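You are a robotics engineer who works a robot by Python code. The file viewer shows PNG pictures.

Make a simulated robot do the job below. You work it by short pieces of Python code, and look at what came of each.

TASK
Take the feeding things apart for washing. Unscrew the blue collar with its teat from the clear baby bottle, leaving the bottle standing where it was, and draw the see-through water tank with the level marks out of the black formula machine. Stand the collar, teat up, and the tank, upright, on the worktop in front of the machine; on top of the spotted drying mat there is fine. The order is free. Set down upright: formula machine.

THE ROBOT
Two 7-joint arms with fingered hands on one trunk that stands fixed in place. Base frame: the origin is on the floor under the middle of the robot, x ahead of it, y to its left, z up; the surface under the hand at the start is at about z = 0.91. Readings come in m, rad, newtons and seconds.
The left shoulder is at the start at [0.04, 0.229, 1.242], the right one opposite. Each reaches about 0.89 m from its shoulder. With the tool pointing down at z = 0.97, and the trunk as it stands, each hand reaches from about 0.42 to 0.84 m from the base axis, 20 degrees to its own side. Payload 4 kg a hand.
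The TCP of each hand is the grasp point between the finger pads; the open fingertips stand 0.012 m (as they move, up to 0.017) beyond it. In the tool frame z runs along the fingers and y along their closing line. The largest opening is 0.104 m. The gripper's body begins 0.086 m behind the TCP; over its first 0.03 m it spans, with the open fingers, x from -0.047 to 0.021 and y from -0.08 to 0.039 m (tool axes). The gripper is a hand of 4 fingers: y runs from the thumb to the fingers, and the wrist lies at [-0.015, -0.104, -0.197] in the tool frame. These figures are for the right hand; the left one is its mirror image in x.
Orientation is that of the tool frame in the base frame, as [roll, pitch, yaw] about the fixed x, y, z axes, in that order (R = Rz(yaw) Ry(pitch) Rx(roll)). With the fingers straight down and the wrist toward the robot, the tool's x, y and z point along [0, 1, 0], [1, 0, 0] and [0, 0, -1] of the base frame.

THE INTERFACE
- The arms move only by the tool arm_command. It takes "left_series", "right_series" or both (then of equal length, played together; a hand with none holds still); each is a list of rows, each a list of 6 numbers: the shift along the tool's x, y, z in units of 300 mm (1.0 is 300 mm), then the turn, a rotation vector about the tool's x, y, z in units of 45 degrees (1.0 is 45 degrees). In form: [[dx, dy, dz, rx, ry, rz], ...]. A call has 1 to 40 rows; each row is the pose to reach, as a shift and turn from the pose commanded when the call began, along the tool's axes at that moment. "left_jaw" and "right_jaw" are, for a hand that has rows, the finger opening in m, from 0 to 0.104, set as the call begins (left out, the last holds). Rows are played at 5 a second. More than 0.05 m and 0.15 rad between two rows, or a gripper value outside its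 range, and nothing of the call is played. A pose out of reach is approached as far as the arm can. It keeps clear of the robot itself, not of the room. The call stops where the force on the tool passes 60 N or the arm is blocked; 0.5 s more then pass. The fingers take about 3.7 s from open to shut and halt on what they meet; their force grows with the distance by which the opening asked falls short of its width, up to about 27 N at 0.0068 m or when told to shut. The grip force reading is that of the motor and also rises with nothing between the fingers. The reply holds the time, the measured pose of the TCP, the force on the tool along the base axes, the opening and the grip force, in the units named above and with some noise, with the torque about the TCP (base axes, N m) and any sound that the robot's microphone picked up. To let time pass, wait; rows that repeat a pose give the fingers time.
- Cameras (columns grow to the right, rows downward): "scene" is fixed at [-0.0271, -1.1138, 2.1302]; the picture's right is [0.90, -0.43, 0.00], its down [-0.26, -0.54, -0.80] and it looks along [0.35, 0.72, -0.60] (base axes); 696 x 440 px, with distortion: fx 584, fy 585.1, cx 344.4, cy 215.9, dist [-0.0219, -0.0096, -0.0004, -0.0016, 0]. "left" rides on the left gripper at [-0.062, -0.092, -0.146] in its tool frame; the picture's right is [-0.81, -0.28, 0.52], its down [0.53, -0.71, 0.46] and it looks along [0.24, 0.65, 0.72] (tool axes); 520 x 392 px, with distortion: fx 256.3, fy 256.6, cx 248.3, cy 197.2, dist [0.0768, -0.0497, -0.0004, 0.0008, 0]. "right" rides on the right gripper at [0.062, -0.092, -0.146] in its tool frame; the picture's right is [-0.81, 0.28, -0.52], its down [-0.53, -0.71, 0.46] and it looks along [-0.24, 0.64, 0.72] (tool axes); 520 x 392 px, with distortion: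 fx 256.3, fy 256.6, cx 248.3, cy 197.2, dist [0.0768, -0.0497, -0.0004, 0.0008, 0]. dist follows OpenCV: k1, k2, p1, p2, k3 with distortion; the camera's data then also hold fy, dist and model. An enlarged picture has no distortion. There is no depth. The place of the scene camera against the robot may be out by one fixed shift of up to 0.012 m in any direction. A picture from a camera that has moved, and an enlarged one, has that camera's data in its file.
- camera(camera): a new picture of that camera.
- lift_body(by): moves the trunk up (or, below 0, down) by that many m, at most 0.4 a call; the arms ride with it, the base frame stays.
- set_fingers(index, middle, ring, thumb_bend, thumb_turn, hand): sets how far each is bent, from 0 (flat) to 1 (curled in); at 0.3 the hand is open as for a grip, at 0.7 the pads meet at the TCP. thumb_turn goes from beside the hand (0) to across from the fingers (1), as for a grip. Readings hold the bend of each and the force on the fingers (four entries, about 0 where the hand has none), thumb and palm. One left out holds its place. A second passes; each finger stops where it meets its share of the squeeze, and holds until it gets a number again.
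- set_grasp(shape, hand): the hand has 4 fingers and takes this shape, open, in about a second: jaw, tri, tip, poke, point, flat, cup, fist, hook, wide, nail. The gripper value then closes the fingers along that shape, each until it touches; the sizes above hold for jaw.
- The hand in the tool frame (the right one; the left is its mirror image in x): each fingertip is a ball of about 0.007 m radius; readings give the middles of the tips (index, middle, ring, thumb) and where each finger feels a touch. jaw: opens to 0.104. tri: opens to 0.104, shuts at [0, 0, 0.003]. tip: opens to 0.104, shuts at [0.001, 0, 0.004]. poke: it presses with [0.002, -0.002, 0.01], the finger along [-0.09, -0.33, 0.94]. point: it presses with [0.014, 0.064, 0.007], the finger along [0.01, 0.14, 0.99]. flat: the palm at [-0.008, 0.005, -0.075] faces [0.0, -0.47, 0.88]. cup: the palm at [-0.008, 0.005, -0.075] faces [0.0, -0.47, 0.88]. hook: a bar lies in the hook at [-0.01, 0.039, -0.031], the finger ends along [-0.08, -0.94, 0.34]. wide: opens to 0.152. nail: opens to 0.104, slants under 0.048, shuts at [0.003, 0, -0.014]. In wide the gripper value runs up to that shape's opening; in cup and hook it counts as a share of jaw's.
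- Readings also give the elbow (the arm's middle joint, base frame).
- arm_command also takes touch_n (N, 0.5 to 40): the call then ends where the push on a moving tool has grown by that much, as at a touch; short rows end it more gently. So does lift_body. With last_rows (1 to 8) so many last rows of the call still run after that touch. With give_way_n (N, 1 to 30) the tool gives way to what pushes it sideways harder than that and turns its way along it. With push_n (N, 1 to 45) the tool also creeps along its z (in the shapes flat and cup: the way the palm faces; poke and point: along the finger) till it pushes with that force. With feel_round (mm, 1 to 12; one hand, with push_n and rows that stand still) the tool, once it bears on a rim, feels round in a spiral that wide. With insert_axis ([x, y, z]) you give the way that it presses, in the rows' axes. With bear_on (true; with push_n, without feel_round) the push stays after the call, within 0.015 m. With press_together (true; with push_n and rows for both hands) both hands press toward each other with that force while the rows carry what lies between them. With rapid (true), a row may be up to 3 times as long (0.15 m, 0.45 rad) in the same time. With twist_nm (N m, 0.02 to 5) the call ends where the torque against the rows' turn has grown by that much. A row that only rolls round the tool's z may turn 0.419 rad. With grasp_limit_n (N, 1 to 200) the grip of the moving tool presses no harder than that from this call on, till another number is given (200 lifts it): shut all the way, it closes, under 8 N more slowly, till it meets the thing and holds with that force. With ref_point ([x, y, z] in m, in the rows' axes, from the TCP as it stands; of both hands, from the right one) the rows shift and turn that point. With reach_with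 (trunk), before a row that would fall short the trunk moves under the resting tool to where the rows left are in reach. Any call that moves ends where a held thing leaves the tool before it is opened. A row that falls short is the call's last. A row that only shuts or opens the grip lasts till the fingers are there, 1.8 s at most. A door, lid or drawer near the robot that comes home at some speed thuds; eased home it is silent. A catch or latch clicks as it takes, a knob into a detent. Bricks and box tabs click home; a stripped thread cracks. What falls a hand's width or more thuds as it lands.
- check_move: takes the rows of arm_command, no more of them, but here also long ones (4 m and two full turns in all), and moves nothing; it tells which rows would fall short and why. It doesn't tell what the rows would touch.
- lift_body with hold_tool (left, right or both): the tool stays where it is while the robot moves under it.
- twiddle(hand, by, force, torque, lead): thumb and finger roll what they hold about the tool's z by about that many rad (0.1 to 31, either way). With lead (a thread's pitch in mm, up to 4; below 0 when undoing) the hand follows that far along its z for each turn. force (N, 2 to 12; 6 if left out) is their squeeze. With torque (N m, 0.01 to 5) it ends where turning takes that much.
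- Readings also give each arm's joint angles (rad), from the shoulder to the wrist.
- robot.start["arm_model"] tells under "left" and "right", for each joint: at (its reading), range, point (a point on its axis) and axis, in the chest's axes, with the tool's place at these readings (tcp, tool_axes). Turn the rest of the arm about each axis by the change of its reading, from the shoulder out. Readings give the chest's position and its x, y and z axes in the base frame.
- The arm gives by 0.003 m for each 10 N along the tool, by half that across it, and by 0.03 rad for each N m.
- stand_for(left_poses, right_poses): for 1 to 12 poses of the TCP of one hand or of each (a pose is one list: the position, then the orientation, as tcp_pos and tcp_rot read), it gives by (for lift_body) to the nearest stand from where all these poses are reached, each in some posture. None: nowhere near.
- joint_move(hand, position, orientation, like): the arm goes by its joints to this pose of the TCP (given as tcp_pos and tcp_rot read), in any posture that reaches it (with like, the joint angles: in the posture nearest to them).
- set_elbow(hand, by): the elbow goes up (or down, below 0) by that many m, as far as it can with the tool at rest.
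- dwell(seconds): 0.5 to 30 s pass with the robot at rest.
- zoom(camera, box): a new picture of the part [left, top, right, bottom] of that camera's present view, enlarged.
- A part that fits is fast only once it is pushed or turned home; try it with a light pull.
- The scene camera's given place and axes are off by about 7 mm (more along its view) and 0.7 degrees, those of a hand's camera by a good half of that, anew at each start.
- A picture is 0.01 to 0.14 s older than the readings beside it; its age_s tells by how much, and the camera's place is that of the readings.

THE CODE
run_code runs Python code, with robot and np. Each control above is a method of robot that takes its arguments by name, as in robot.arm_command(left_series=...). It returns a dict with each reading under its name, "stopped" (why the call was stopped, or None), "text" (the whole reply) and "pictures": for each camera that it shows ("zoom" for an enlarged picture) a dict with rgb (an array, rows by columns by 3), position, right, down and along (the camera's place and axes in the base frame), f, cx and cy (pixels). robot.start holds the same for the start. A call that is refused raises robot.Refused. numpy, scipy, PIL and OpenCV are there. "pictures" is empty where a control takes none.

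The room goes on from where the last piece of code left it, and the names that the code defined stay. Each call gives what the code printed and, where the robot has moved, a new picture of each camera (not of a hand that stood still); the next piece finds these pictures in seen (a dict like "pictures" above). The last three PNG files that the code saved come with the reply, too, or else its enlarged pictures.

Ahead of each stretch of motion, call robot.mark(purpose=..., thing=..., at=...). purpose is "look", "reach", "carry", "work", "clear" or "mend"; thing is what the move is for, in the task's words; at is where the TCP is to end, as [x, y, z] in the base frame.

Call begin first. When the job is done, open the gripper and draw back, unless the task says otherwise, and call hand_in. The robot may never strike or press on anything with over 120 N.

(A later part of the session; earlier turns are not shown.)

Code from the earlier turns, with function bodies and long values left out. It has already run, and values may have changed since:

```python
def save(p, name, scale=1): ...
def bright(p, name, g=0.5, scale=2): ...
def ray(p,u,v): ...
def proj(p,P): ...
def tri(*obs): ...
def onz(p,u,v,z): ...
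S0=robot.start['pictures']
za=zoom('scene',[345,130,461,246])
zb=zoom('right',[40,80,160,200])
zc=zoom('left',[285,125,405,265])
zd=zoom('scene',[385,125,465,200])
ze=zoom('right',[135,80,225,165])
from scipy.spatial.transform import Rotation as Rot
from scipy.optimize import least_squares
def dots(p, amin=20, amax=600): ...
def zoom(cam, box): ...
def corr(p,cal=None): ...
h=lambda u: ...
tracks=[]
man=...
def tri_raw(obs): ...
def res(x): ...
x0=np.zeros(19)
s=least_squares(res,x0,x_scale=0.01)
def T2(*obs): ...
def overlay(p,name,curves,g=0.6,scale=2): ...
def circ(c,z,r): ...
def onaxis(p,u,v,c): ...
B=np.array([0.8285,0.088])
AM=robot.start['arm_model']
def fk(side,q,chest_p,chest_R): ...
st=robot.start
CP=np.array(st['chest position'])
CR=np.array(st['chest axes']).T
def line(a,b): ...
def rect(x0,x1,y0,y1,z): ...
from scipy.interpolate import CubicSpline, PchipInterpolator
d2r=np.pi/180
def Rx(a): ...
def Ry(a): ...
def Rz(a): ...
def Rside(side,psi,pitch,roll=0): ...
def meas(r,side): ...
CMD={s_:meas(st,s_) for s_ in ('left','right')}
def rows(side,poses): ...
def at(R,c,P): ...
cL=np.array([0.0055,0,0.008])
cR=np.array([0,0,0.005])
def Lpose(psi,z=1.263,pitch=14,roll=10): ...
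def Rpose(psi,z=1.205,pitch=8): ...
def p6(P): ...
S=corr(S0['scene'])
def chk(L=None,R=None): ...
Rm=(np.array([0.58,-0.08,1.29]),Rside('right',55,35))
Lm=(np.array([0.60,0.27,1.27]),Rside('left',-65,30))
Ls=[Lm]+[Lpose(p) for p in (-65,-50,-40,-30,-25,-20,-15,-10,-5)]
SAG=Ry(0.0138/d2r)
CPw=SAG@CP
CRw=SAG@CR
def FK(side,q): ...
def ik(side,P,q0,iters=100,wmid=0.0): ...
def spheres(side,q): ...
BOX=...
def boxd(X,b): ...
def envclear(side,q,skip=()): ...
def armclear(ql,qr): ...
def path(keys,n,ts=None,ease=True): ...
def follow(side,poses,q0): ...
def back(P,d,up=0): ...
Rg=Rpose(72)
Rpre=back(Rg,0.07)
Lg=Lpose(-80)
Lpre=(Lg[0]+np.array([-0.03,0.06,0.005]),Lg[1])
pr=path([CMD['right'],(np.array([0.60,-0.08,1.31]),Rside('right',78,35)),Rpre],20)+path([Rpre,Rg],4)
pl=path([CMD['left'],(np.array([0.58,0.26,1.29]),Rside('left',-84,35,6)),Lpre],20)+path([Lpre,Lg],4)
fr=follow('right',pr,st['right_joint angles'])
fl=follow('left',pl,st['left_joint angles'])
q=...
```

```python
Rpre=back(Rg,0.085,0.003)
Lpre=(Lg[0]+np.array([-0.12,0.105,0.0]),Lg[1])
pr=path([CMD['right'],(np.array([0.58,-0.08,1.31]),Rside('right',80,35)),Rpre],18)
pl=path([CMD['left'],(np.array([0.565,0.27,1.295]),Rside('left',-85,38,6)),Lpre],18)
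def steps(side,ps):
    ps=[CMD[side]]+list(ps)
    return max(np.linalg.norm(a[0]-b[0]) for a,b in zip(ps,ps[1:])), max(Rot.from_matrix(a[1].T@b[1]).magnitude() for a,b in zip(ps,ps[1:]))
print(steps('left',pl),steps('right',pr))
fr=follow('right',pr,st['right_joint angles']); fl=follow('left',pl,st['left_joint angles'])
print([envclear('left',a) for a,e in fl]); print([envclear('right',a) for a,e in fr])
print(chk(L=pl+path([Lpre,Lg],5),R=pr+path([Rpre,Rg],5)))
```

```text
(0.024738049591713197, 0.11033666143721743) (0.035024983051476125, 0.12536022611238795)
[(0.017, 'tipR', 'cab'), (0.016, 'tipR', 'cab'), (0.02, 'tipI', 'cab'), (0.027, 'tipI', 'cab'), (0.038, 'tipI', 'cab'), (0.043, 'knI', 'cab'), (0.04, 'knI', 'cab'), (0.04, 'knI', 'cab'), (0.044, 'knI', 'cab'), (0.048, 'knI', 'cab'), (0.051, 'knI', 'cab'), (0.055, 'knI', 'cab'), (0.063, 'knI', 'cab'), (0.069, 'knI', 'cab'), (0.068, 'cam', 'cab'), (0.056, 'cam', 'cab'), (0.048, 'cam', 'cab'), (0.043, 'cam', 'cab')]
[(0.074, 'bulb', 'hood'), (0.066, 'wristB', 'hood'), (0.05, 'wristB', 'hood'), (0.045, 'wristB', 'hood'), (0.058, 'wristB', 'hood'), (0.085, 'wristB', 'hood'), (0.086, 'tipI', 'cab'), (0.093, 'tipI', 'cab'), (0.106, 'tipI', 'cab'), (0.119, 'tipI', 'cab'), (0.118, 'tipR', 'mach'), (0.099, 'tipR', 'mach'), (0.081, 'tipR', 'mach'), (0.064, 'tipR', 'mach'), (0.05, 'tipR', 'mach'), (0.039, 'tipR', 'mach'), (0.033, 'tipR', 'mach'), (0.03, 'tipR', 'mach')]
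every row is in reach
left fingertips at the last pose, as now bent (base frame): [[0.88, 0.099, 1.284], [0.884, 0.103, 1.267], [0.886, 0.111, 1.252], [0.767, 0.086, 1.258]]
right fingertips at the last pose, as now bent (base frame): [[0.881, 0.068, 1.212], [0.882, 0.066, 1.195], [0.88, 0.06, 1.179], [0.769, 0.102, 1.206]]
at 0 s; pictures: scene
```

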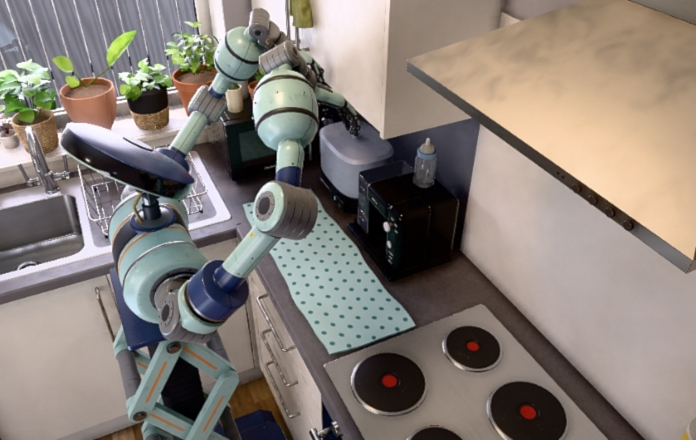

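```python
LAST=[st]
def show(r,sides=('left','right')):
    print('t',r['clock'],'stopped',r['stopped'])
    for s_ in sides:
        if s_+'_tcp_pos' not in r: continue
        p,R=meas(r,s_)
        print(s_,'pos',p,'err',(p-CMD[s_][0]).round(4),Rot.from_matrix(R@CMD[s_][1].T).as_rotvec().round(3),'F',r[s_+'_contact_force'],'T',r[s_+'_ft_torque'],'w',r[s_+'_gripper_width'],r[s_+'_gripper_force'])
        print('   bend',r[s_+'_bend'],'ff',r[s_+'_finger forces'],'q',r[s_+'_joint angles'],'elb',r[s_+'_elbow'])
    for l in r['text'].split('\n'):
        if not any(l.startswith(x) for x in ['clock','trunk','chest']+[a+'_'+b for a in('left','right') for b in ('tcp','contact_force','ft_','gripper','shape','bend','finger forces','fingertips','joint','elbow')]): print('  >',l)
def go(L=None,R=None,quiet=False,**kw):
    if L: kw['left_series']=rows('left',L)
    if R: kw['right_series']=rows('right',R)
    r=robot.arm_command(**kw); LAST[0]=r
    for s_,ps in (('left',L),('right',R)):
        if ps: CMD[s_]=ps[-1] if r['stopped'] is None else meas(r,s_)
    if not quiet: show(r)
    return r
def mark(purpose,thing,p): robot.mark(purpose=purpose,thing=thing,at=[float(round(x,4)) for x in p])
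mark('reach','clear baby bottle',Rpre[0])
r=go(L=pl,R=pr)
print(r['chest position'],r['chest axes'], list(r['pictures']))
```

```text
t 4.8 stopped None
left pos [0.7036 0.2009 1.2704] err [-0.0028  0.0017  0.0002] [0.001 0.001 0.002] F [0.1, 0.4, -0.3] T [-0.01, -0.02, -0.01] w 0.1036 0.2
   bend [0.3, 0.3, 0.3, 0.3, 0.97] ff [0.0, 0.0, 0.0, 0.1, 0.0, 0.0] q [1.108, 0.782, -0.628, 1.442, 1.719, -0.7, 0.756] elb [0.2829, 0.4605, 1.1526]
right pos [0.8    0.0028 1.222 ] err [-0.001  -0.0004  0.0015] [ 0.002 -0.002  0.013] F [0.1, 0.3, -0.2] T [0.0, -0.02, -0.05] w 0.1041 0.0
   bend [0.3, 0.3, 0.3, 0.3, 0.97] ff [0.0, 0.0, 0.0, 0.0, 0.0, 0.0] q [1.492, 0.41, -1.421, 1.136, -2.203, 0.202, -1.145] elb [0.3664, -0.339, 1.2248]
  > left joints allow a turn about the tool's z of: [1.222, -1.745]
  > right joints allow a turn about the tool's z of: [1.047, -0.873]
[0.0177, 0.0004, 1.2432] [[0.9999, -0.0001, -0.0136], [0.0001, 1.0, -0.0001], [0.0136, 0.0001, 0.9999]] []
at 5 s; pictures: scene, right, left
```

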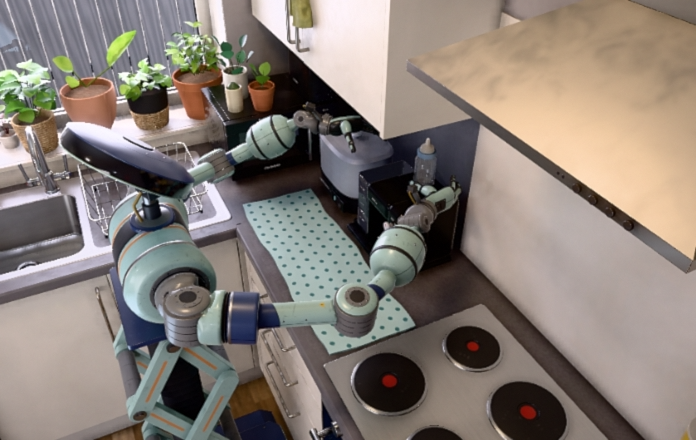

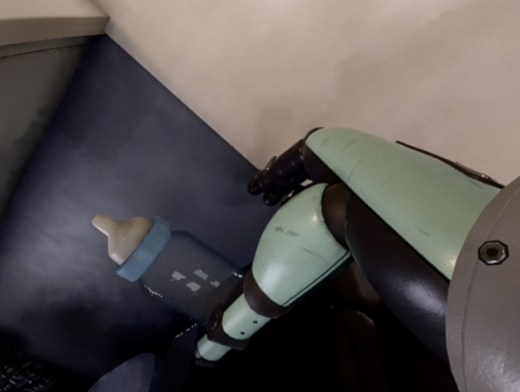

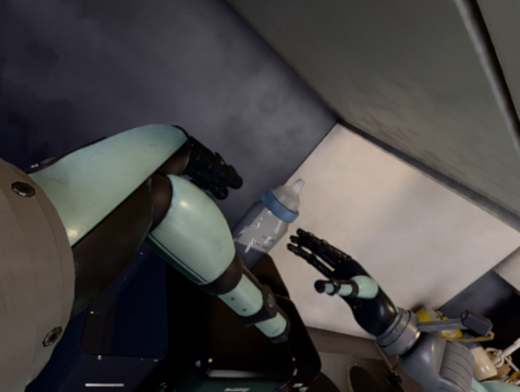

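```python
cs=[circ(B,1.243,0.031),circ(B,1.255,0.0275),circ(B,1.271,0.0275),[[*B,1.303]]]
r=LAST[0]
for s_ in ('left','right'):
    p,R=meas(r,s_); cs+=[[p+R@np.array(f)] for f in r[s_+'_fingertips']]
cs+=[[seen['right']['position']]]
y1=zoom('right',[70,180,230,320]); overlay(y1,'za.png',cs[:-1],g=0.6)
y2=zoom('left',[230,160,390,310]); overlay(y2,'zb.png',cs,g=0.6)
y3=zoom('scene',[290,95,480,240]); overlay(y3,'zc.png',cs,g=0.7)
```

```text
at 5 s; pictures: za.png, zb.png, zc.png
```

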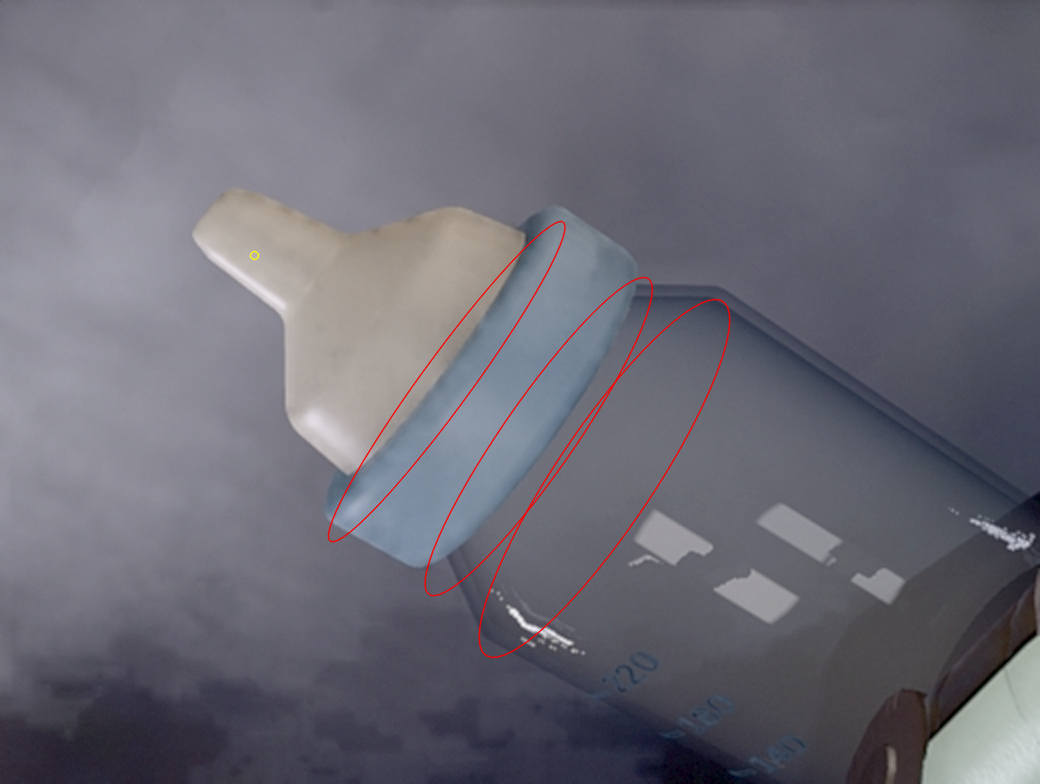

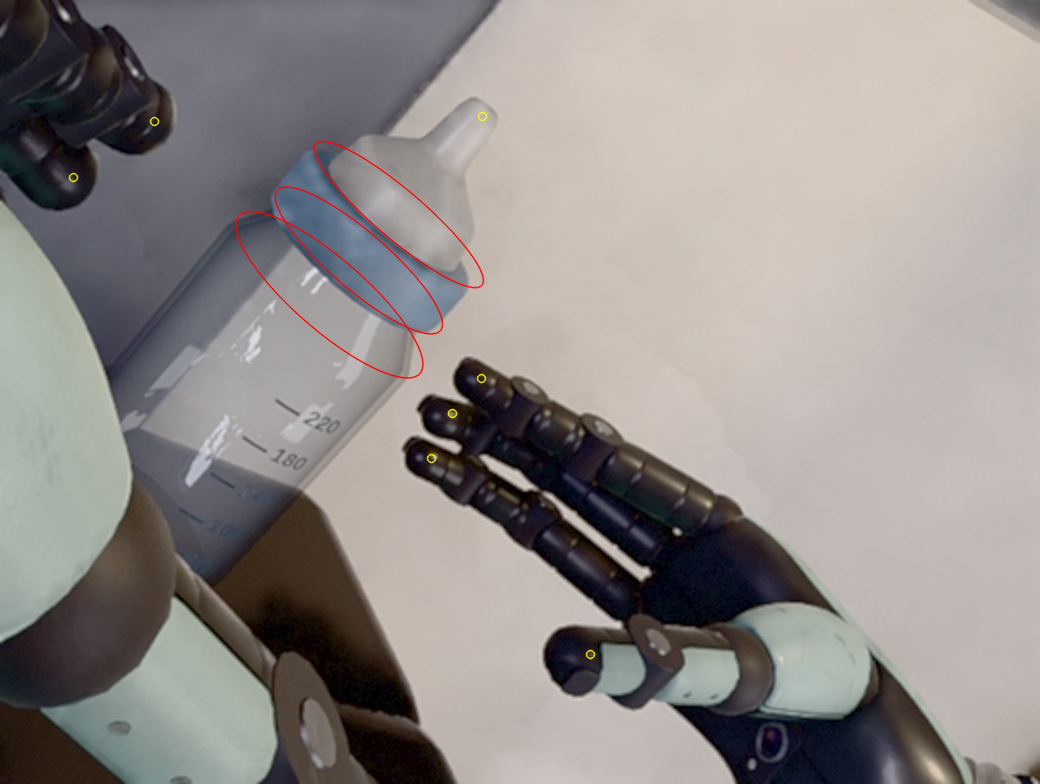

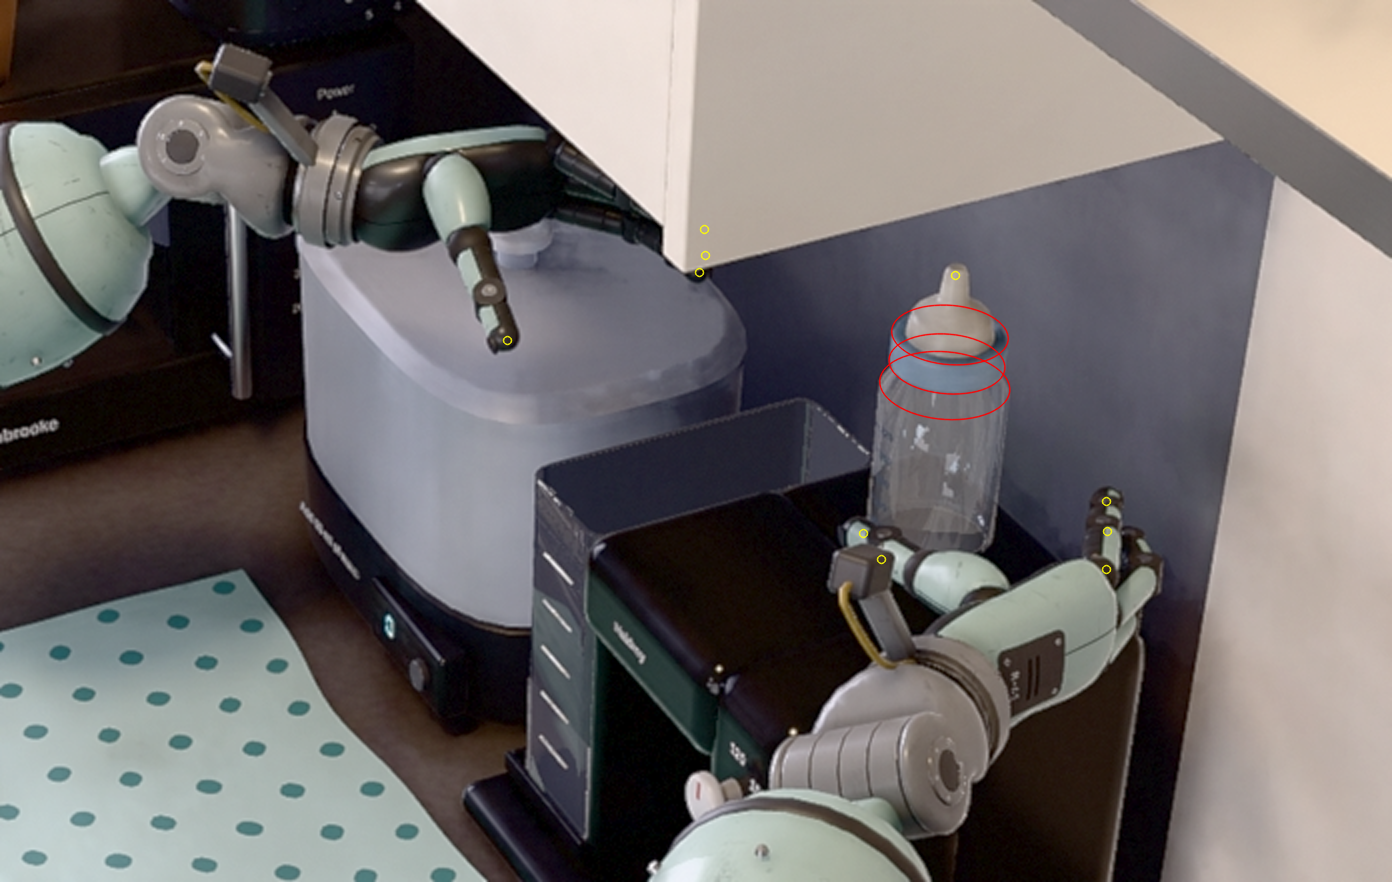

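```python
man['220']=man['220'][:3]+((y1,632,673),(y2,322,423))
man['180']=((y1,708,717),(y2,289,460),(zd,592,535),(ze,419,402))
man['teat']=((y1,211,211),(y2,487,104),(y3,956,270),(zd,731,165))
man['collar']=((y1,484,388),(y2,370,240),(zd,715,320))
tracks=[t for t in tracks if t[0]=='dot'][::3]+[(k,[(p,h(u),h(v)) for p,u,v in t]) for k,t in man.items()]
tipsR=np.array([[0.006,0.0585,0.003],[-0.011,0.059,0.004],[-0.028,0.0595,0],[0,-0.0595,0.002]]); tipsL=tipsR*[-1,1,1]
pR_,RR_=meas(r,'right'); pL_,RL_=meas(r,'left')
WR=pR_+tipsR@RR_.T; WL=pL_+tipsL@RL_.T
ctrl=[(y2,475,378,WR[0]),(y2,441,416,WR[1]),(y2,426,458,WR[2]),(y2,572,655,WR[3]),(y2,138,118,WL[1]),(y2,62,172,WL[2]),(y3,505,338,WL[3]),(y3,1107,502,WR[0]),(y3,860,531,WR[3])]
def res2(x):
    cal={'scene':x[:6],'right':x[6:12],'left':x[12:18]}; rr=list(res(x))
    for p,u,v,X in ctrl:
        o,d=ray(corr(p,cal),h(u),h(v)); rr+=list((np.eye(3)-np.outer(d,d))@(X-o)/0.001)
    return np.array(rr)
s=least_squares(res2,s.x,x_scale=0.01); print(s.x.round(4), s.cost)
CAL={'scene':s.x[:6],'right':s.x[6:12],'left':s.x[12:18]}
for k,t in man.items(): print(k,T2(*t))
print(res2(s.x)[-27:].reshape(-1,3).round(1))
print('FL',T2((za,362,325),(zb,232,283),(zc,425,461)),'BL',T2((za,697,232),(zb,556,53),(zc,239,172)))
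y4=zoom('right',[170,130,330,380]); overlay(y4,'za.png',[[x] for x in WR],g=0.5)
y5=zoom('left',[170,130,330,360]); overlay(y5,'zb.png',[[x] for x in WL]+[[x] for x in WR],g=0.5)
```

```text
[ 0.0156 -0.0095 -0.0053 -0.0058 -0.0015  0.0006  0.0058  0.0025  0.0061  0.0118  0.0057 -0.0068 -0.0097  0.0068 -0.0017 -0.0018  0.0251 -0.003   0.917 ] 203.63517536938062
mtl (array([0.6932, 0.2367, 1.0913]), [0.0004, 0.0006, 0.0003])
mtr (array([0.6932, 0.2058, 1.0913]), [0.0004, 0.0006, 0.0003])
mbl (array([0.6909, 0.2342, 0.9738]), [0.0002, 0.0004, 0.0002])
mbr (array([0.6914, 0.204 , 0.9728]), [0.0004, 0.0002, 0.0003])
220 (array([0.7995, 0.086 , 1.2211]), [0.0009, 0.0009, 0.0011, 0.0002, 0.0011])
60 (array([0.7985, 0.0853, 1.1687]), [0.0006, 0.0002, 0.0006])
cab (array([ 0.6294, -0.0068,  1.4018]), [0.0, 0.0])
cab2 (array([0.6287, 0.0101, 1.4021]), [0.0002, 0.0002])
180 (array([0.7991, 0.0858, 1.2073]), [0.0001, 0.0006, 0.0006, 0.001])
teat (array([0.8302, 0.0871, 1.3043]), [0.0013, 0.0008, 0.0007, 0.0001])
collar (array([0.8299, 0.0878, 1.2592]), [0.0001, 0.0013, 0.0013])
[[ 0.8  0.2  1.5]
 [ 0.7 -0.1  1.8]
 [ 1.2  0.7  0.8]
 [-1.5 -2.3  3.5]
 [-1.2  3.1 -9.2]
 [ 0.2  6.8 -9.2]
 [ 0.1  0.7  1.1]
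 [-0.2  2.   2.2]
 [-1.1  1.   0.4]]
FL (array([0.6991, 0.2566, 1.1281]), [0.0007, 0.0006, 0.0001]) BL (array([0.8582, 0.2568, 1.1293]), [0.0011, 0.0012, 0.0011])
at 5 s; pictures: za.png, zb.png
```

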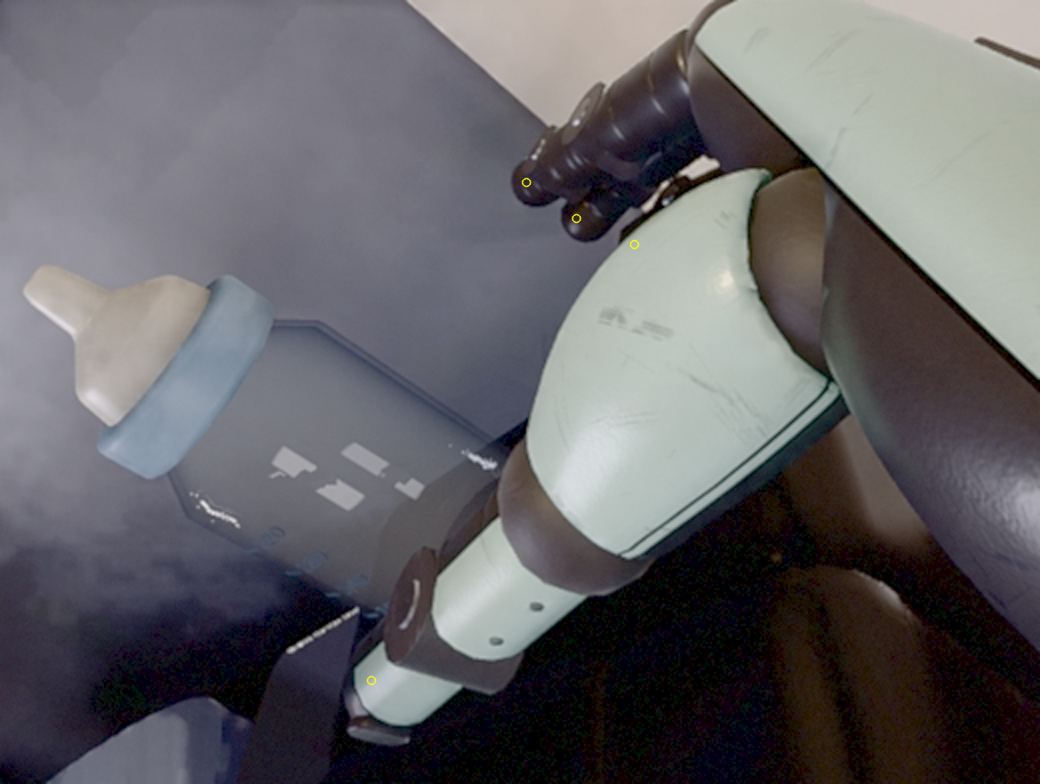

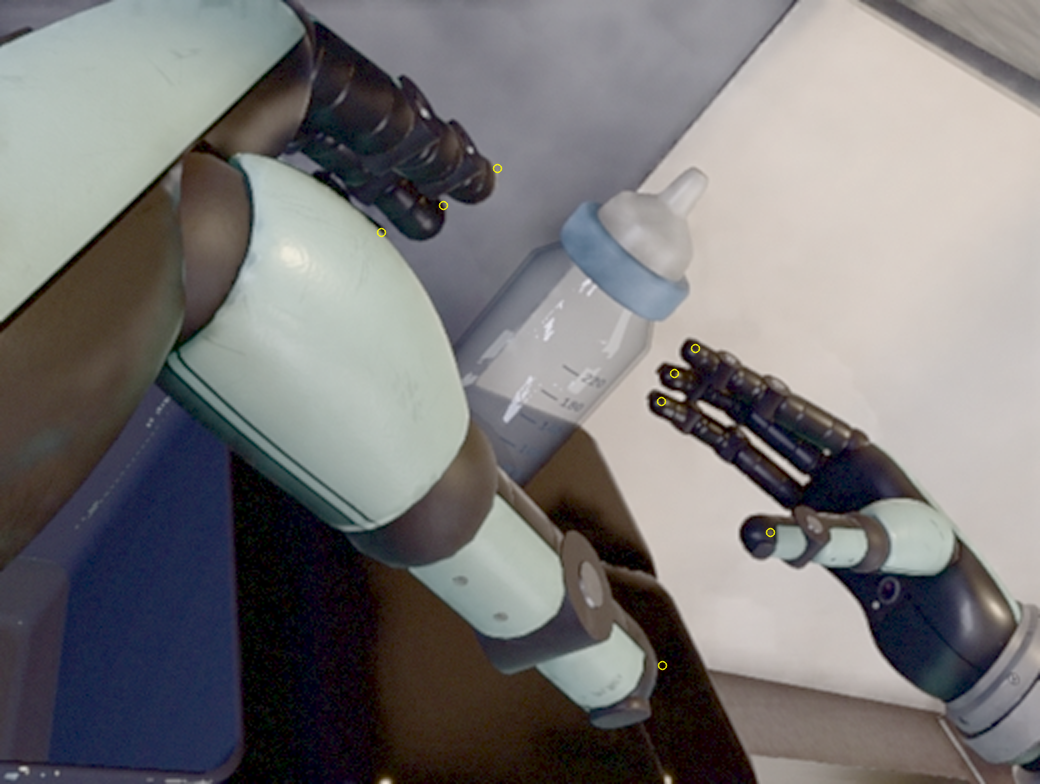

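```python
ctrl=[(y2,475,378,WR[0]),(y2,441,416,WR[1]),(y2,426,458,WR[2]),(y2,572,655,WR[3]),(y2,138,118,WL[0]),(y2,62,172,WL[1]),(y3,505,338,WL[3]),(y3,1107,502,WR[0]),(y3,860,531,WR[3]),(y4,535,183,WR[0]),(y4,585,218,WR[1])]
s=least_squares(res2,x0,x_scale=0.01,loss='soft_l1'); print(s.x.round(4), s.cost)
CAL={'scene':s.x[:6],'right':s.x[6:12],'left':s.x[12:18]}
for k,t in man.items(): print(k,T2(*t))
print(res2(s.x)[-33:].reshape(-1,3).round(1))
print('FL',T2((za,362,325),(zb,232,283),(zc,425,461)),'BL',T2((za,697,232),(zb,556,53),(zc,239,172)))
C=T2(*man['collar'])[0]; B=C[:2].copy(); zc0=C[2]
cs=[circ(B,zc0-0.02,0.031),circ(B,zc0-0.008,0.0273),circ(B,zc0+0.008,0.0273)]
overlay(y1,'za.png',cs); overlay(y2,'zb.png',cs+[[x] for x in WL]+[[x] for x in WR])
```

```text
[ 0.0047 -0.0064 -0.0056 -0.0034  0.0048 -0.0032  0.0025  0.0028  0.006   0.0135  0.009  -0.0015  0.0017  0.0032 -0.0067 -0.0047  0.0002  0.0031  0.9146] 19.83835729759045
mtl (array([0.6942, 0.2375, 1.0928]), [0.0001, 0.0001, 0.0])
mtr (array([0.6941, 0.2066, 1.0928]), [0.0002, 0.0001, 0.0001])
mbl (array([0.694 , 0.237 , 0.9728]), [0.0002, 0.0003, 0.0002])
mbr (array([0.6944, 0.2069, 0.9718]), [0.0003, 0.0002, 0.0004])
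220 (array([0.798 , 0.0859, 1.2241]), [0.0002, 0.0002, 0.0001, 0.0002, 0.0002])
60 (array([0.7983, 0.0861, 1.1704]), [0.0001, 0.0001, 0.0])
cab (array([ 0.6278, -0.0051,  1.4024]), [0.0, 0.0])
cab2 (array([0.6271, 0.0117, 1.4027]), [0.0002, 0.0002])
180 (array([0.7979, 0.0858, 1.2105]), [0.0002, 0.0001, 0.0004, 0.0002])
teat (array([0.8287, 0.0866, 1.3074]), [0.0005, 0.0006, 0.0009, 0.0002])
collar (array([0.8286, 0.0873, 1.2624]), [0.0006, 0.0006, 0.001])
[[ 0.3  0.3 -0.1]
 [ 0.1 -0.1  0.5]
 [ 0.5  0.6 -0.3]
 [-0.8 -0.7  0.5]
 [-0.1 -0.1 -0.1]
 [-0.2 -0.1 -0.3]
 [ 0.6 -0.2  0.1]
 [-0.4  0.7  0.5]
 [-0.9 -0.1 -0.9]
 [ 0.1 -0.2  0. ]
 [ 0.1 -0.1  0.1]]
FL (array([0.6995, 0.2566, 1.1303]), [0.001, 0.0012, 0.0004]) BL (array([0.8596, 0.2577, 1.1311]), [0.0009, 0.001, 0.0008])
at 5 s; pictures: za.png, zb.png
```

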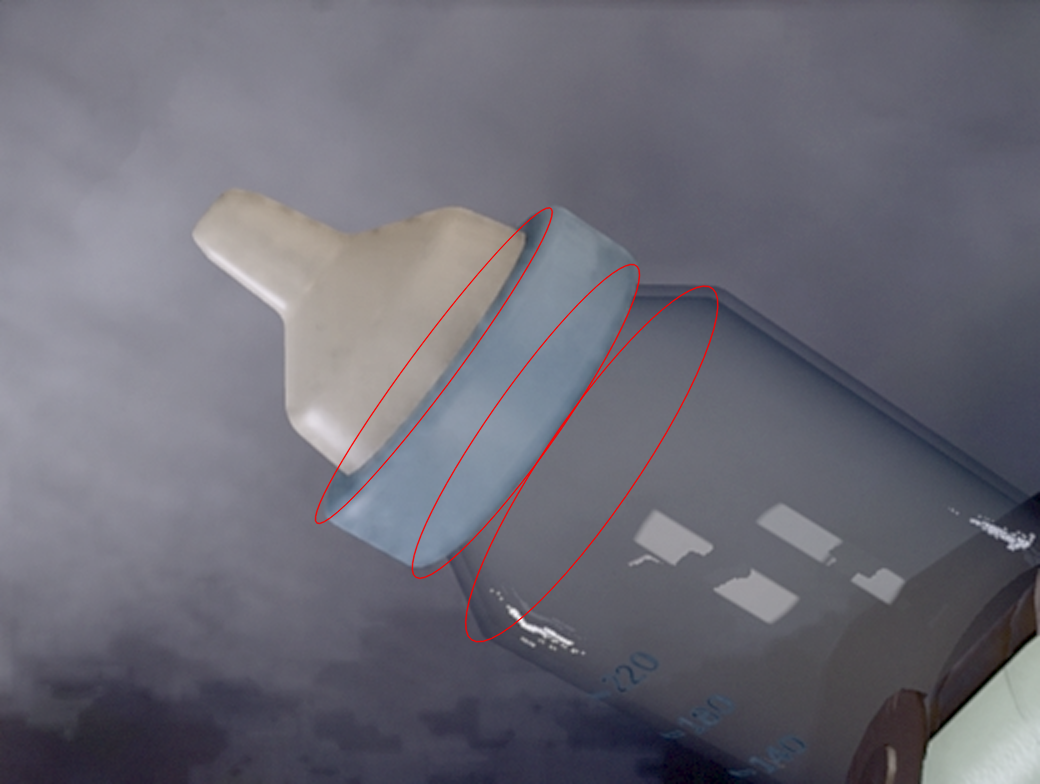

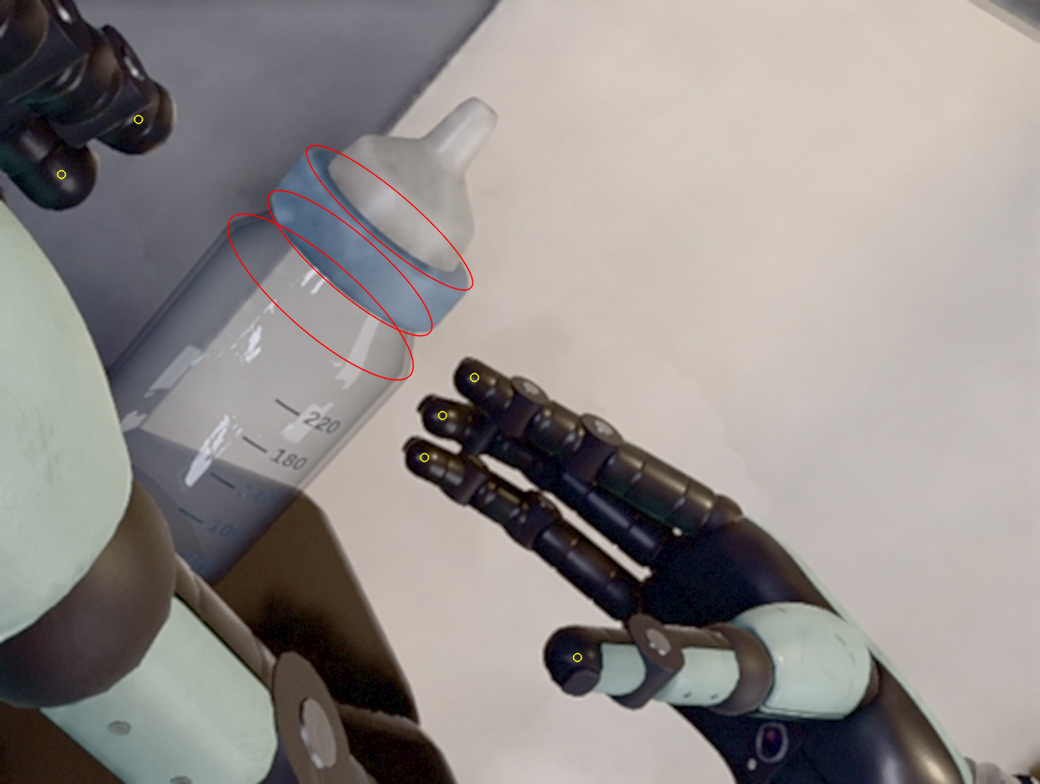

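```python
B=np.array([0.8288,0.0866]); zc0=1.2624
def resync(side,r,k=1.0):
    p,R=meas(r,side); p0,R0=CMD[side]
    CMD[side]=(p0+k*(p-p0), Rot.from_rotvec(k*Rot.from_matrix(R@R0.T).as_rotvec()).as_matrix()@R0)
resync('left',r,0.5); resync('right',r,0.5)
Rg=Rpose(72,z=1.205); Lg=Lpose(-80,z=zc0)
pr=path([CMD['right'],Rg],10)
pl=path([CMD['left'],(Lg[0]+np.array([-0.022,0.06,0]),Lg[1]),Lg],10)
def tipclear(ps,tips): return np.round([min(np.linalg.norm((p+R@t)[:2]-B) for t in tips)-0.031-0.008 for p,R in ps],3)
print(tipclear(pl,tipsL),tipclear(pr,tipsR))
mark('reach','clear baby bottle',Rg[0])
r=go(L=pl,R=pr,left_jaw=0.088,right_jaw=0.085)
print(r['left_fingertips'],r['right_fingertips'])
```

```text
[0.089 0.079 0.068 0.057 0.046 0.038 0.029 0.022 0.018 0.017] [0.059 0.054 0.047 0.04  0.033 0.027 0.023 0.021 0.02  0.02 ]
t 7.3 stopped None
left pos [0.8265 0.0926 1.2677] err [-0.0002 -0.0002 -0.0019] [ 0.003 -0.001 -0.002] F [0.7, -0.2, -0.3] T [0.01, -0.04, 0.0] w 0.0865 0.2
   bend [0.37, 0.36, 0.36, 0.37, 0.98] ff [0.0, 0.0, 0.0, 0.1, 0.1, 0.1] q [1.374, 0.284, -0.641, 0.728, 1.7, -0.723, 0.401] elb [0.3764, 0.3072, 1.1992]
right pos [0.8263 0.0795 1.2052] err [-0.001  -0.0024 -0.0005] [-0.005  0.008  0.019] F [-1.2, -0.7, -0.8] T [0.0, -0.02, 0.02] w 0.0847 0.1
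   bend [0.37, 0.37, 0.37, 0.37, 0.98] ff [0.0, 0.0, 0.0, 0.0, 0.1, 0.0] q [1.557, 0.141, -1.597, 0.801, -2.005, 0.087, -1.213] elb [0.3857, -0.2469, 1.2356]
  > left joints allow a turn about the tool's z of: [0.175, -0.524]
  > right joints allow a turn about the tool's z of: [0.0, -0.524]
[[-0.0057, 0.0512, 0.0042], [0.0118, 0.0515, 0.0041], [0.0273, 0.0515, 0.0], [-0.0002, -0.0515, 0.0027]] [[0.0057, 0.0497, 0.004], [-0.0103, 0.05, 0.004], [-0.0267, 0.0501, 0.0], [-0.0002, -0.0501, 0.002]]
at 7 s; pictures: scene, right, left
```

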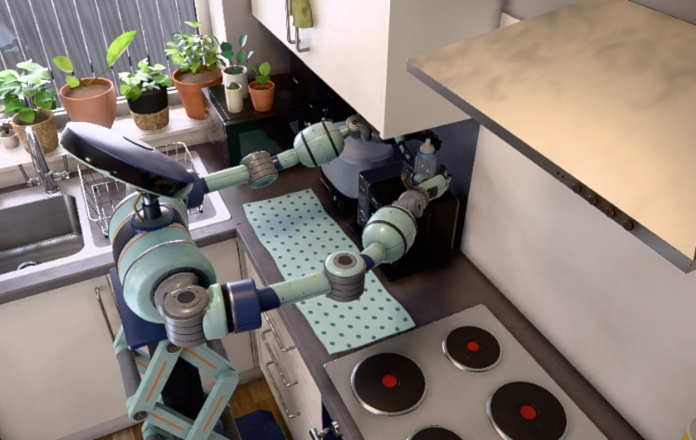

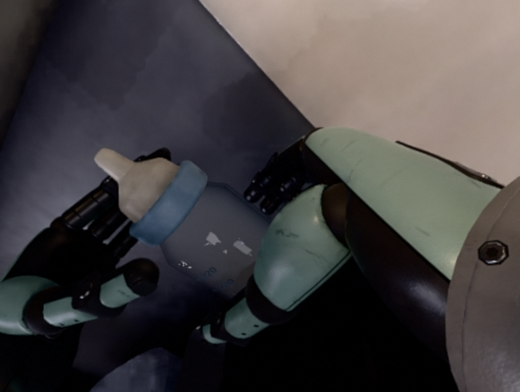

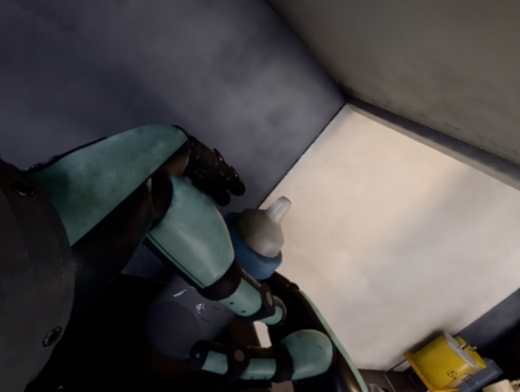

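```python
resync('left',r,0.8); resync('right',r,0.8)
cL=np.array([0.0057,0,0.0028]); cR=np.array([0,0,0.0008])
Rg=Rpose(72,z=1.205); Lg=Lpose(-79,z=zc0)
pr=path([CMD['right'],Rg],3); pl=path([CMD['left'],Lg],3)
t=chk(L=pl,R=pr); print(t)
if t.startswith('every'):
    mark('reach','clear baby bottle',Rg[0])
    r=go(L=pl,R=pr,right_jaw=0.070)
    for s_ in ('left','right'):
        p,R=meas(r,s_); print(s_,'axis in tool',(R.T@(np.r_[B,zc0 if s_=='left' else 1.205]-p)).round(4),r[s_+'_fingertips'])
    p,R=meas(r,'right'); e=R.T@(np.r_[B,1.205]-p)
    if abs(e[1])<0.003 and abs(e[2]-0.001)<0.003:
        r=go(R=[CMD['right']],right_jaw=0.0)
        print(r['right_fingertips'])
```

```text
every row is in reach
left fingertips at the last pose, as now bent (base frame): [[0.876, 0.091, 1.282], [0.878, 0.095, 1.266], [0.88, 0.104, 1.252], [0.776, 0.078, 1.259]]
right fingertips at the last pose, as now bent (base frame): [[0.877, 0.075, 1.212], [0.876, 0.073, 1.195], [0.874, 0.067, 1.179], [0.782, 0.106, 1.205]]
t 9.1 stopped None
left pos [0.8265 0.0885 1.2692] err [-0.0011  0.0008  0.0007] [-0.003 -0.003 -0.004] F [-0.4, 0.6, -0.7] T [0.0, 0.02, 0.03] w 0.0865 0.0
   bend [0.37, 0.36, 0.36, 0.37, 0.98] ff [0.0, 0.0, 0.0, 0.0, 0.0, 0.1] q [1.363, 0.286, -0.654, 0.759, 1.676, -0.689, 0.443] elb [0.3762, 0.3072, 1.1998]
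right pos [0.8294 0.0881 1.2054] err [0.0008 0.0023 0.0003] [-0.006  0.003  0.009] F [-0.6, 0.2, 0.6] T [0.0, 0.01, 0.01] w 0.0704 0.0
   bend [0.43, 0.43, 0.43, 0.43, 0.99] ff [0.1, 0.1, 0.0, 0.1, 0.1, 0.0] q [1.531, 0.113, -1.532, 0.775, -2.073, 0.112, -1.211] elb [0.3848, -0.2376, 1.2306]
  > left joints allow a turn about the tool's z of: [0.175, -0.698]
  > right joints allow a turn about the tool's z of: [0.0, -0.524]
left axis in tool [0.0063 0.0008 0.0039] [[-0.0057, 0.0512, 0.0042], [0.0118, 0.0515, 0.0041], [0.0273, 0.0515, 0.0], [-0.0002, -0.0515, 0.0027]]
right axis in tool [-0.0006 -0.0001 -0.0015] [[0.0062, 0.0418, 0.0042], [-0.0107, 0.0415, 0.0034], [-0.0275, 0.0434, 0.0001], [0.0008, -0.0426, 0.0029]]
t 11.0 stopped None
left pos [0.8265 0.0886 1.2691] err [-0.0011  0.0009  0.0006] [-0.003 -0.003 -0.004] F [0.2, -0.8, -0.3] T [0.0, -0.02, -0.01] w 0.0865 0.1
   bend [0.37, 0.36, 0.36, 0.37, 0.98] ff [0.1, 0.0, 0.0, 0.1, 0.0, 0.0] q [1.363, 0.286, -0.654, 0.761, 1.676, -0.688, 0.443] elb [0.3762, 0.3072, 1.1998]
right pos [0.8292 0.0876 1.2056] err [0.0006 0.0018 0.0005] [-0.006  0.003  0.009] F [-0.1, 0.3, 0.5] T [0.02, -0.02, -0.01] w 0.0463 27.4
   bend [0.51, 0.51, 0.51, 0.55, 1.0] ff [15.2, 8.0, 3.4, 0.0, 26.6, 0.0] q [1.529, 0.117, -1.527, 0.778, -2.08, 0.113, -1.21] elb [0.3858, -0.2391, 1.2305]
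  > left_mean force: [-0.09, -0.01, 0.12]
  > right_mean force: [-0.01, 0.01, 0.46]
  > right_touch: [[0.0056, 0.0288, 0.0034], [-0.0114, 0.0283, 0.0027], [-0.0276, 0.0271, -0.0001], [0.001, -0.0298, 0.0038]]
  > right joints allow a turn about the tool's z of: [0.0, -0.524]
[[0.0061, 0.0324, 0.0033], [-0.0125, 0.0319, 0.003], [-0.0281, 0.0322, 0.0001], [0.0012, -0.0353, 0.0034]]
at 11 s; pictures: scene, right, left
```

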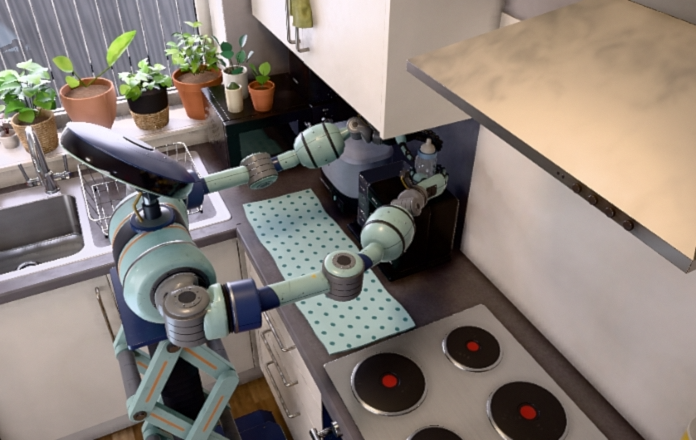

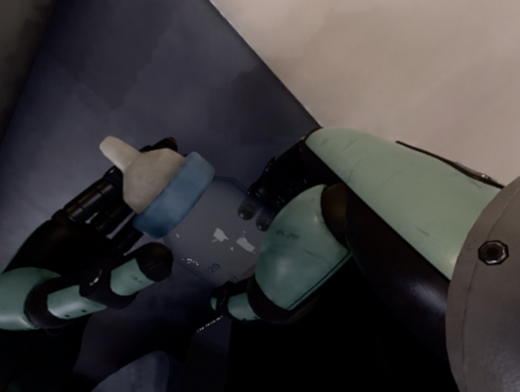

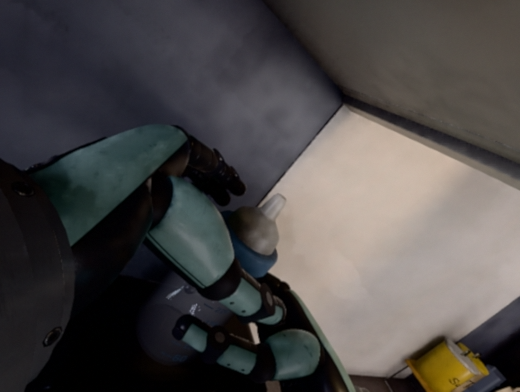

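```python
def tipsW(r,side):
    p,R=meas(r,side); return p+np.array(r[side+'_fingertips'])@R.T
def look(zc=None,scene=True):
    r=LAST[0]; z=zc0 if zc is None else zc
    cs=[circ(B,z-0.008,0.0273),circ(B,z+0.008,0.0273),circ(B,zc0-0.02,0.031)]+[[x] for x in tipsW(r,'left')]+[[x] for x in tipsW(r,'right')]
    a=zoom('right',[70,115,270,310]); overlay(a,'za.png',cs,g=0.5)
    b=None
    if scene: b=zoom('scene',[365,120,481,220]); overlay(b,'zb.png',cs+[circ(B,1.156,0.029)],g=0.6)
    return a,b
w1,w2=look(); print(tipsW(r,'left'))
```

```text
[[0.8764348  0.09041137 1.28232137]
 [0.87897387 0.09515795 1.26566685]
 [0.88023453 0.10315119 1.25182565]
 [0.77676351 0.07860912 1.25982403]]
at 11 s; pictures: za.png, zb.png
```

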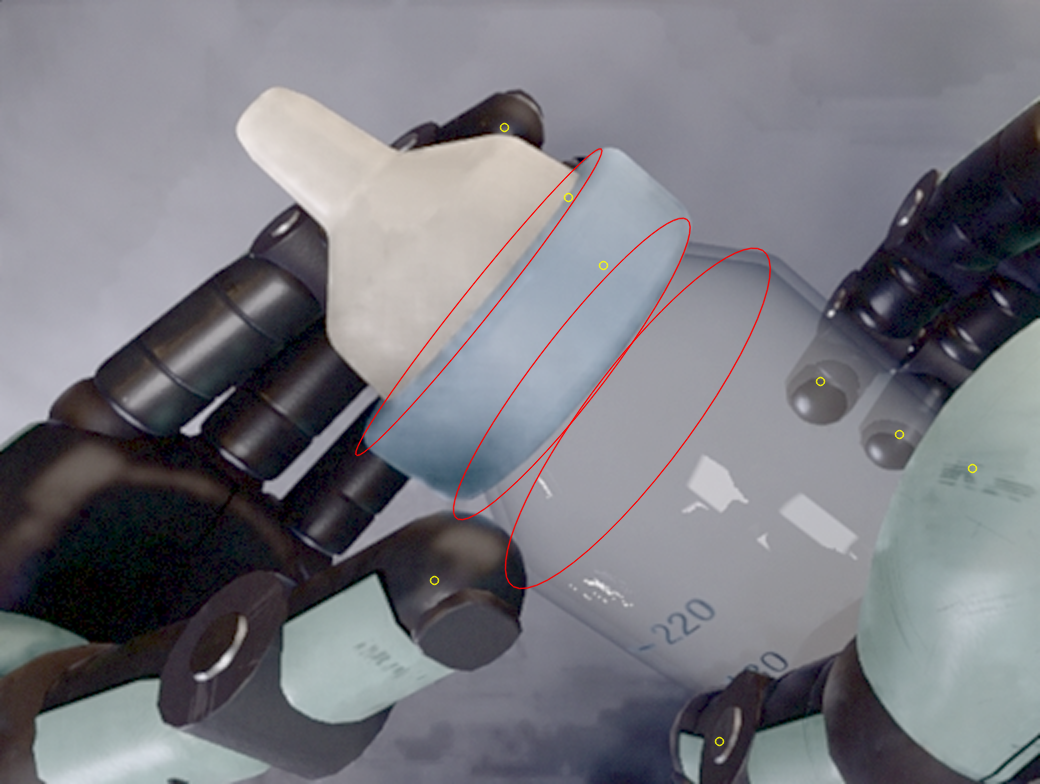

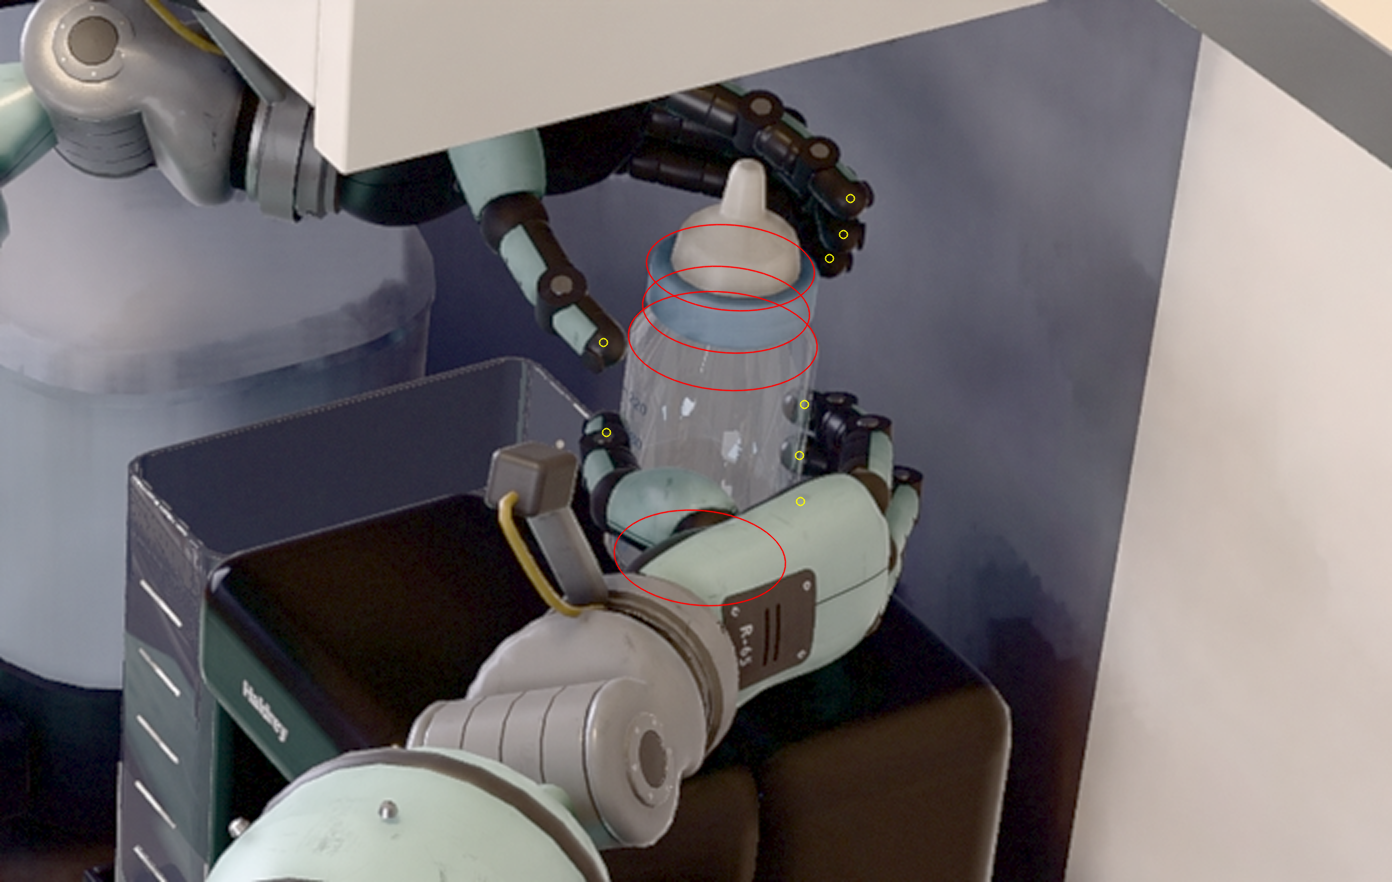

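```python
def fingers(hand,quiet=False,**kw):
    r=robot.set_fingers(hand=hand,**kw); LAST[0]=r
    if not quiet: show(r)
    return r
mark('work','blue collar',CMD['left'][0])
r=fingers('left',middle=0.75,thumb_bend=0.75)
print(r['left_fingertips'],tipsW(r,'left').round(4))
w1,w2=look()
```

```text
t 12.2 stopped None
left pos [0.8251 0.0858 1.2682] err [-0.0025 -0.0019 -0.0003] [-0.002 -0.006 -0.011] F [-4.6, 0.4, 0.3] T [-0.03, -0.04, -0.18] w 0.0574 14.4
   bend [0.37, 0.45, 0.36, 0.66, 0.98] ff [0.0, 12.0, 0.1, 0.0, 16.5, 0.0] q [1.363, 0.286, -0.651, 0.763, 1.681, -0.695, 0.436] elb [0.3732, 0.3118, 1.1962]
right pos [0.8289 0.0859 1.2068] err [0.0003 0.0001 0.0017] [-0.     0.012  0.009] F [4.5, -1.7, 1.4] T [0.07, 0.27, 0.2] w 0.0463 27.1
   bend [0.5, 0.51, 0.52, 0.55, 0.99] ff [17.2, 9.0, 3.6, 0.0, 24.9, 0.1] q [1.538, 0.122, -1.543, 0.787, -2.058, 0.115, -1.206] elb [0.3832, -0.2412, 1.2277]
  > left_mean force: [-2.36, 0.31, 0.04]
  > left_touch: [-, [0.0128, 0.0352, 0.0038], -, [-0.0041, -0.0161, 0.0067]]
  > right_mean force: [2.75, -0.07, 0.6]
  > right_touch: [[0.0061, 0.0302, 0.0042], [-0.0114, 0.0277, 0.0023], [-0.0274, 0.0268, -0.0009], [0.0025, -0.0286, 0.004]]
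[[-0.0057, 0.0512, 0.0042], [0.0128, 0.0389, 0.0052], [0.0287, 0.0524, -0.0003], [-0.0054, -0.0223, 0.0047]] [[0.875  0.0873 1.2815]
 [0.8657 0.0895 1.2615]
 [0.88   0.1008 1.25  ]
 [0.8035 0.0768 1.2684]]
at 12 s; pictures: scene, left, za.png, zb.png
```

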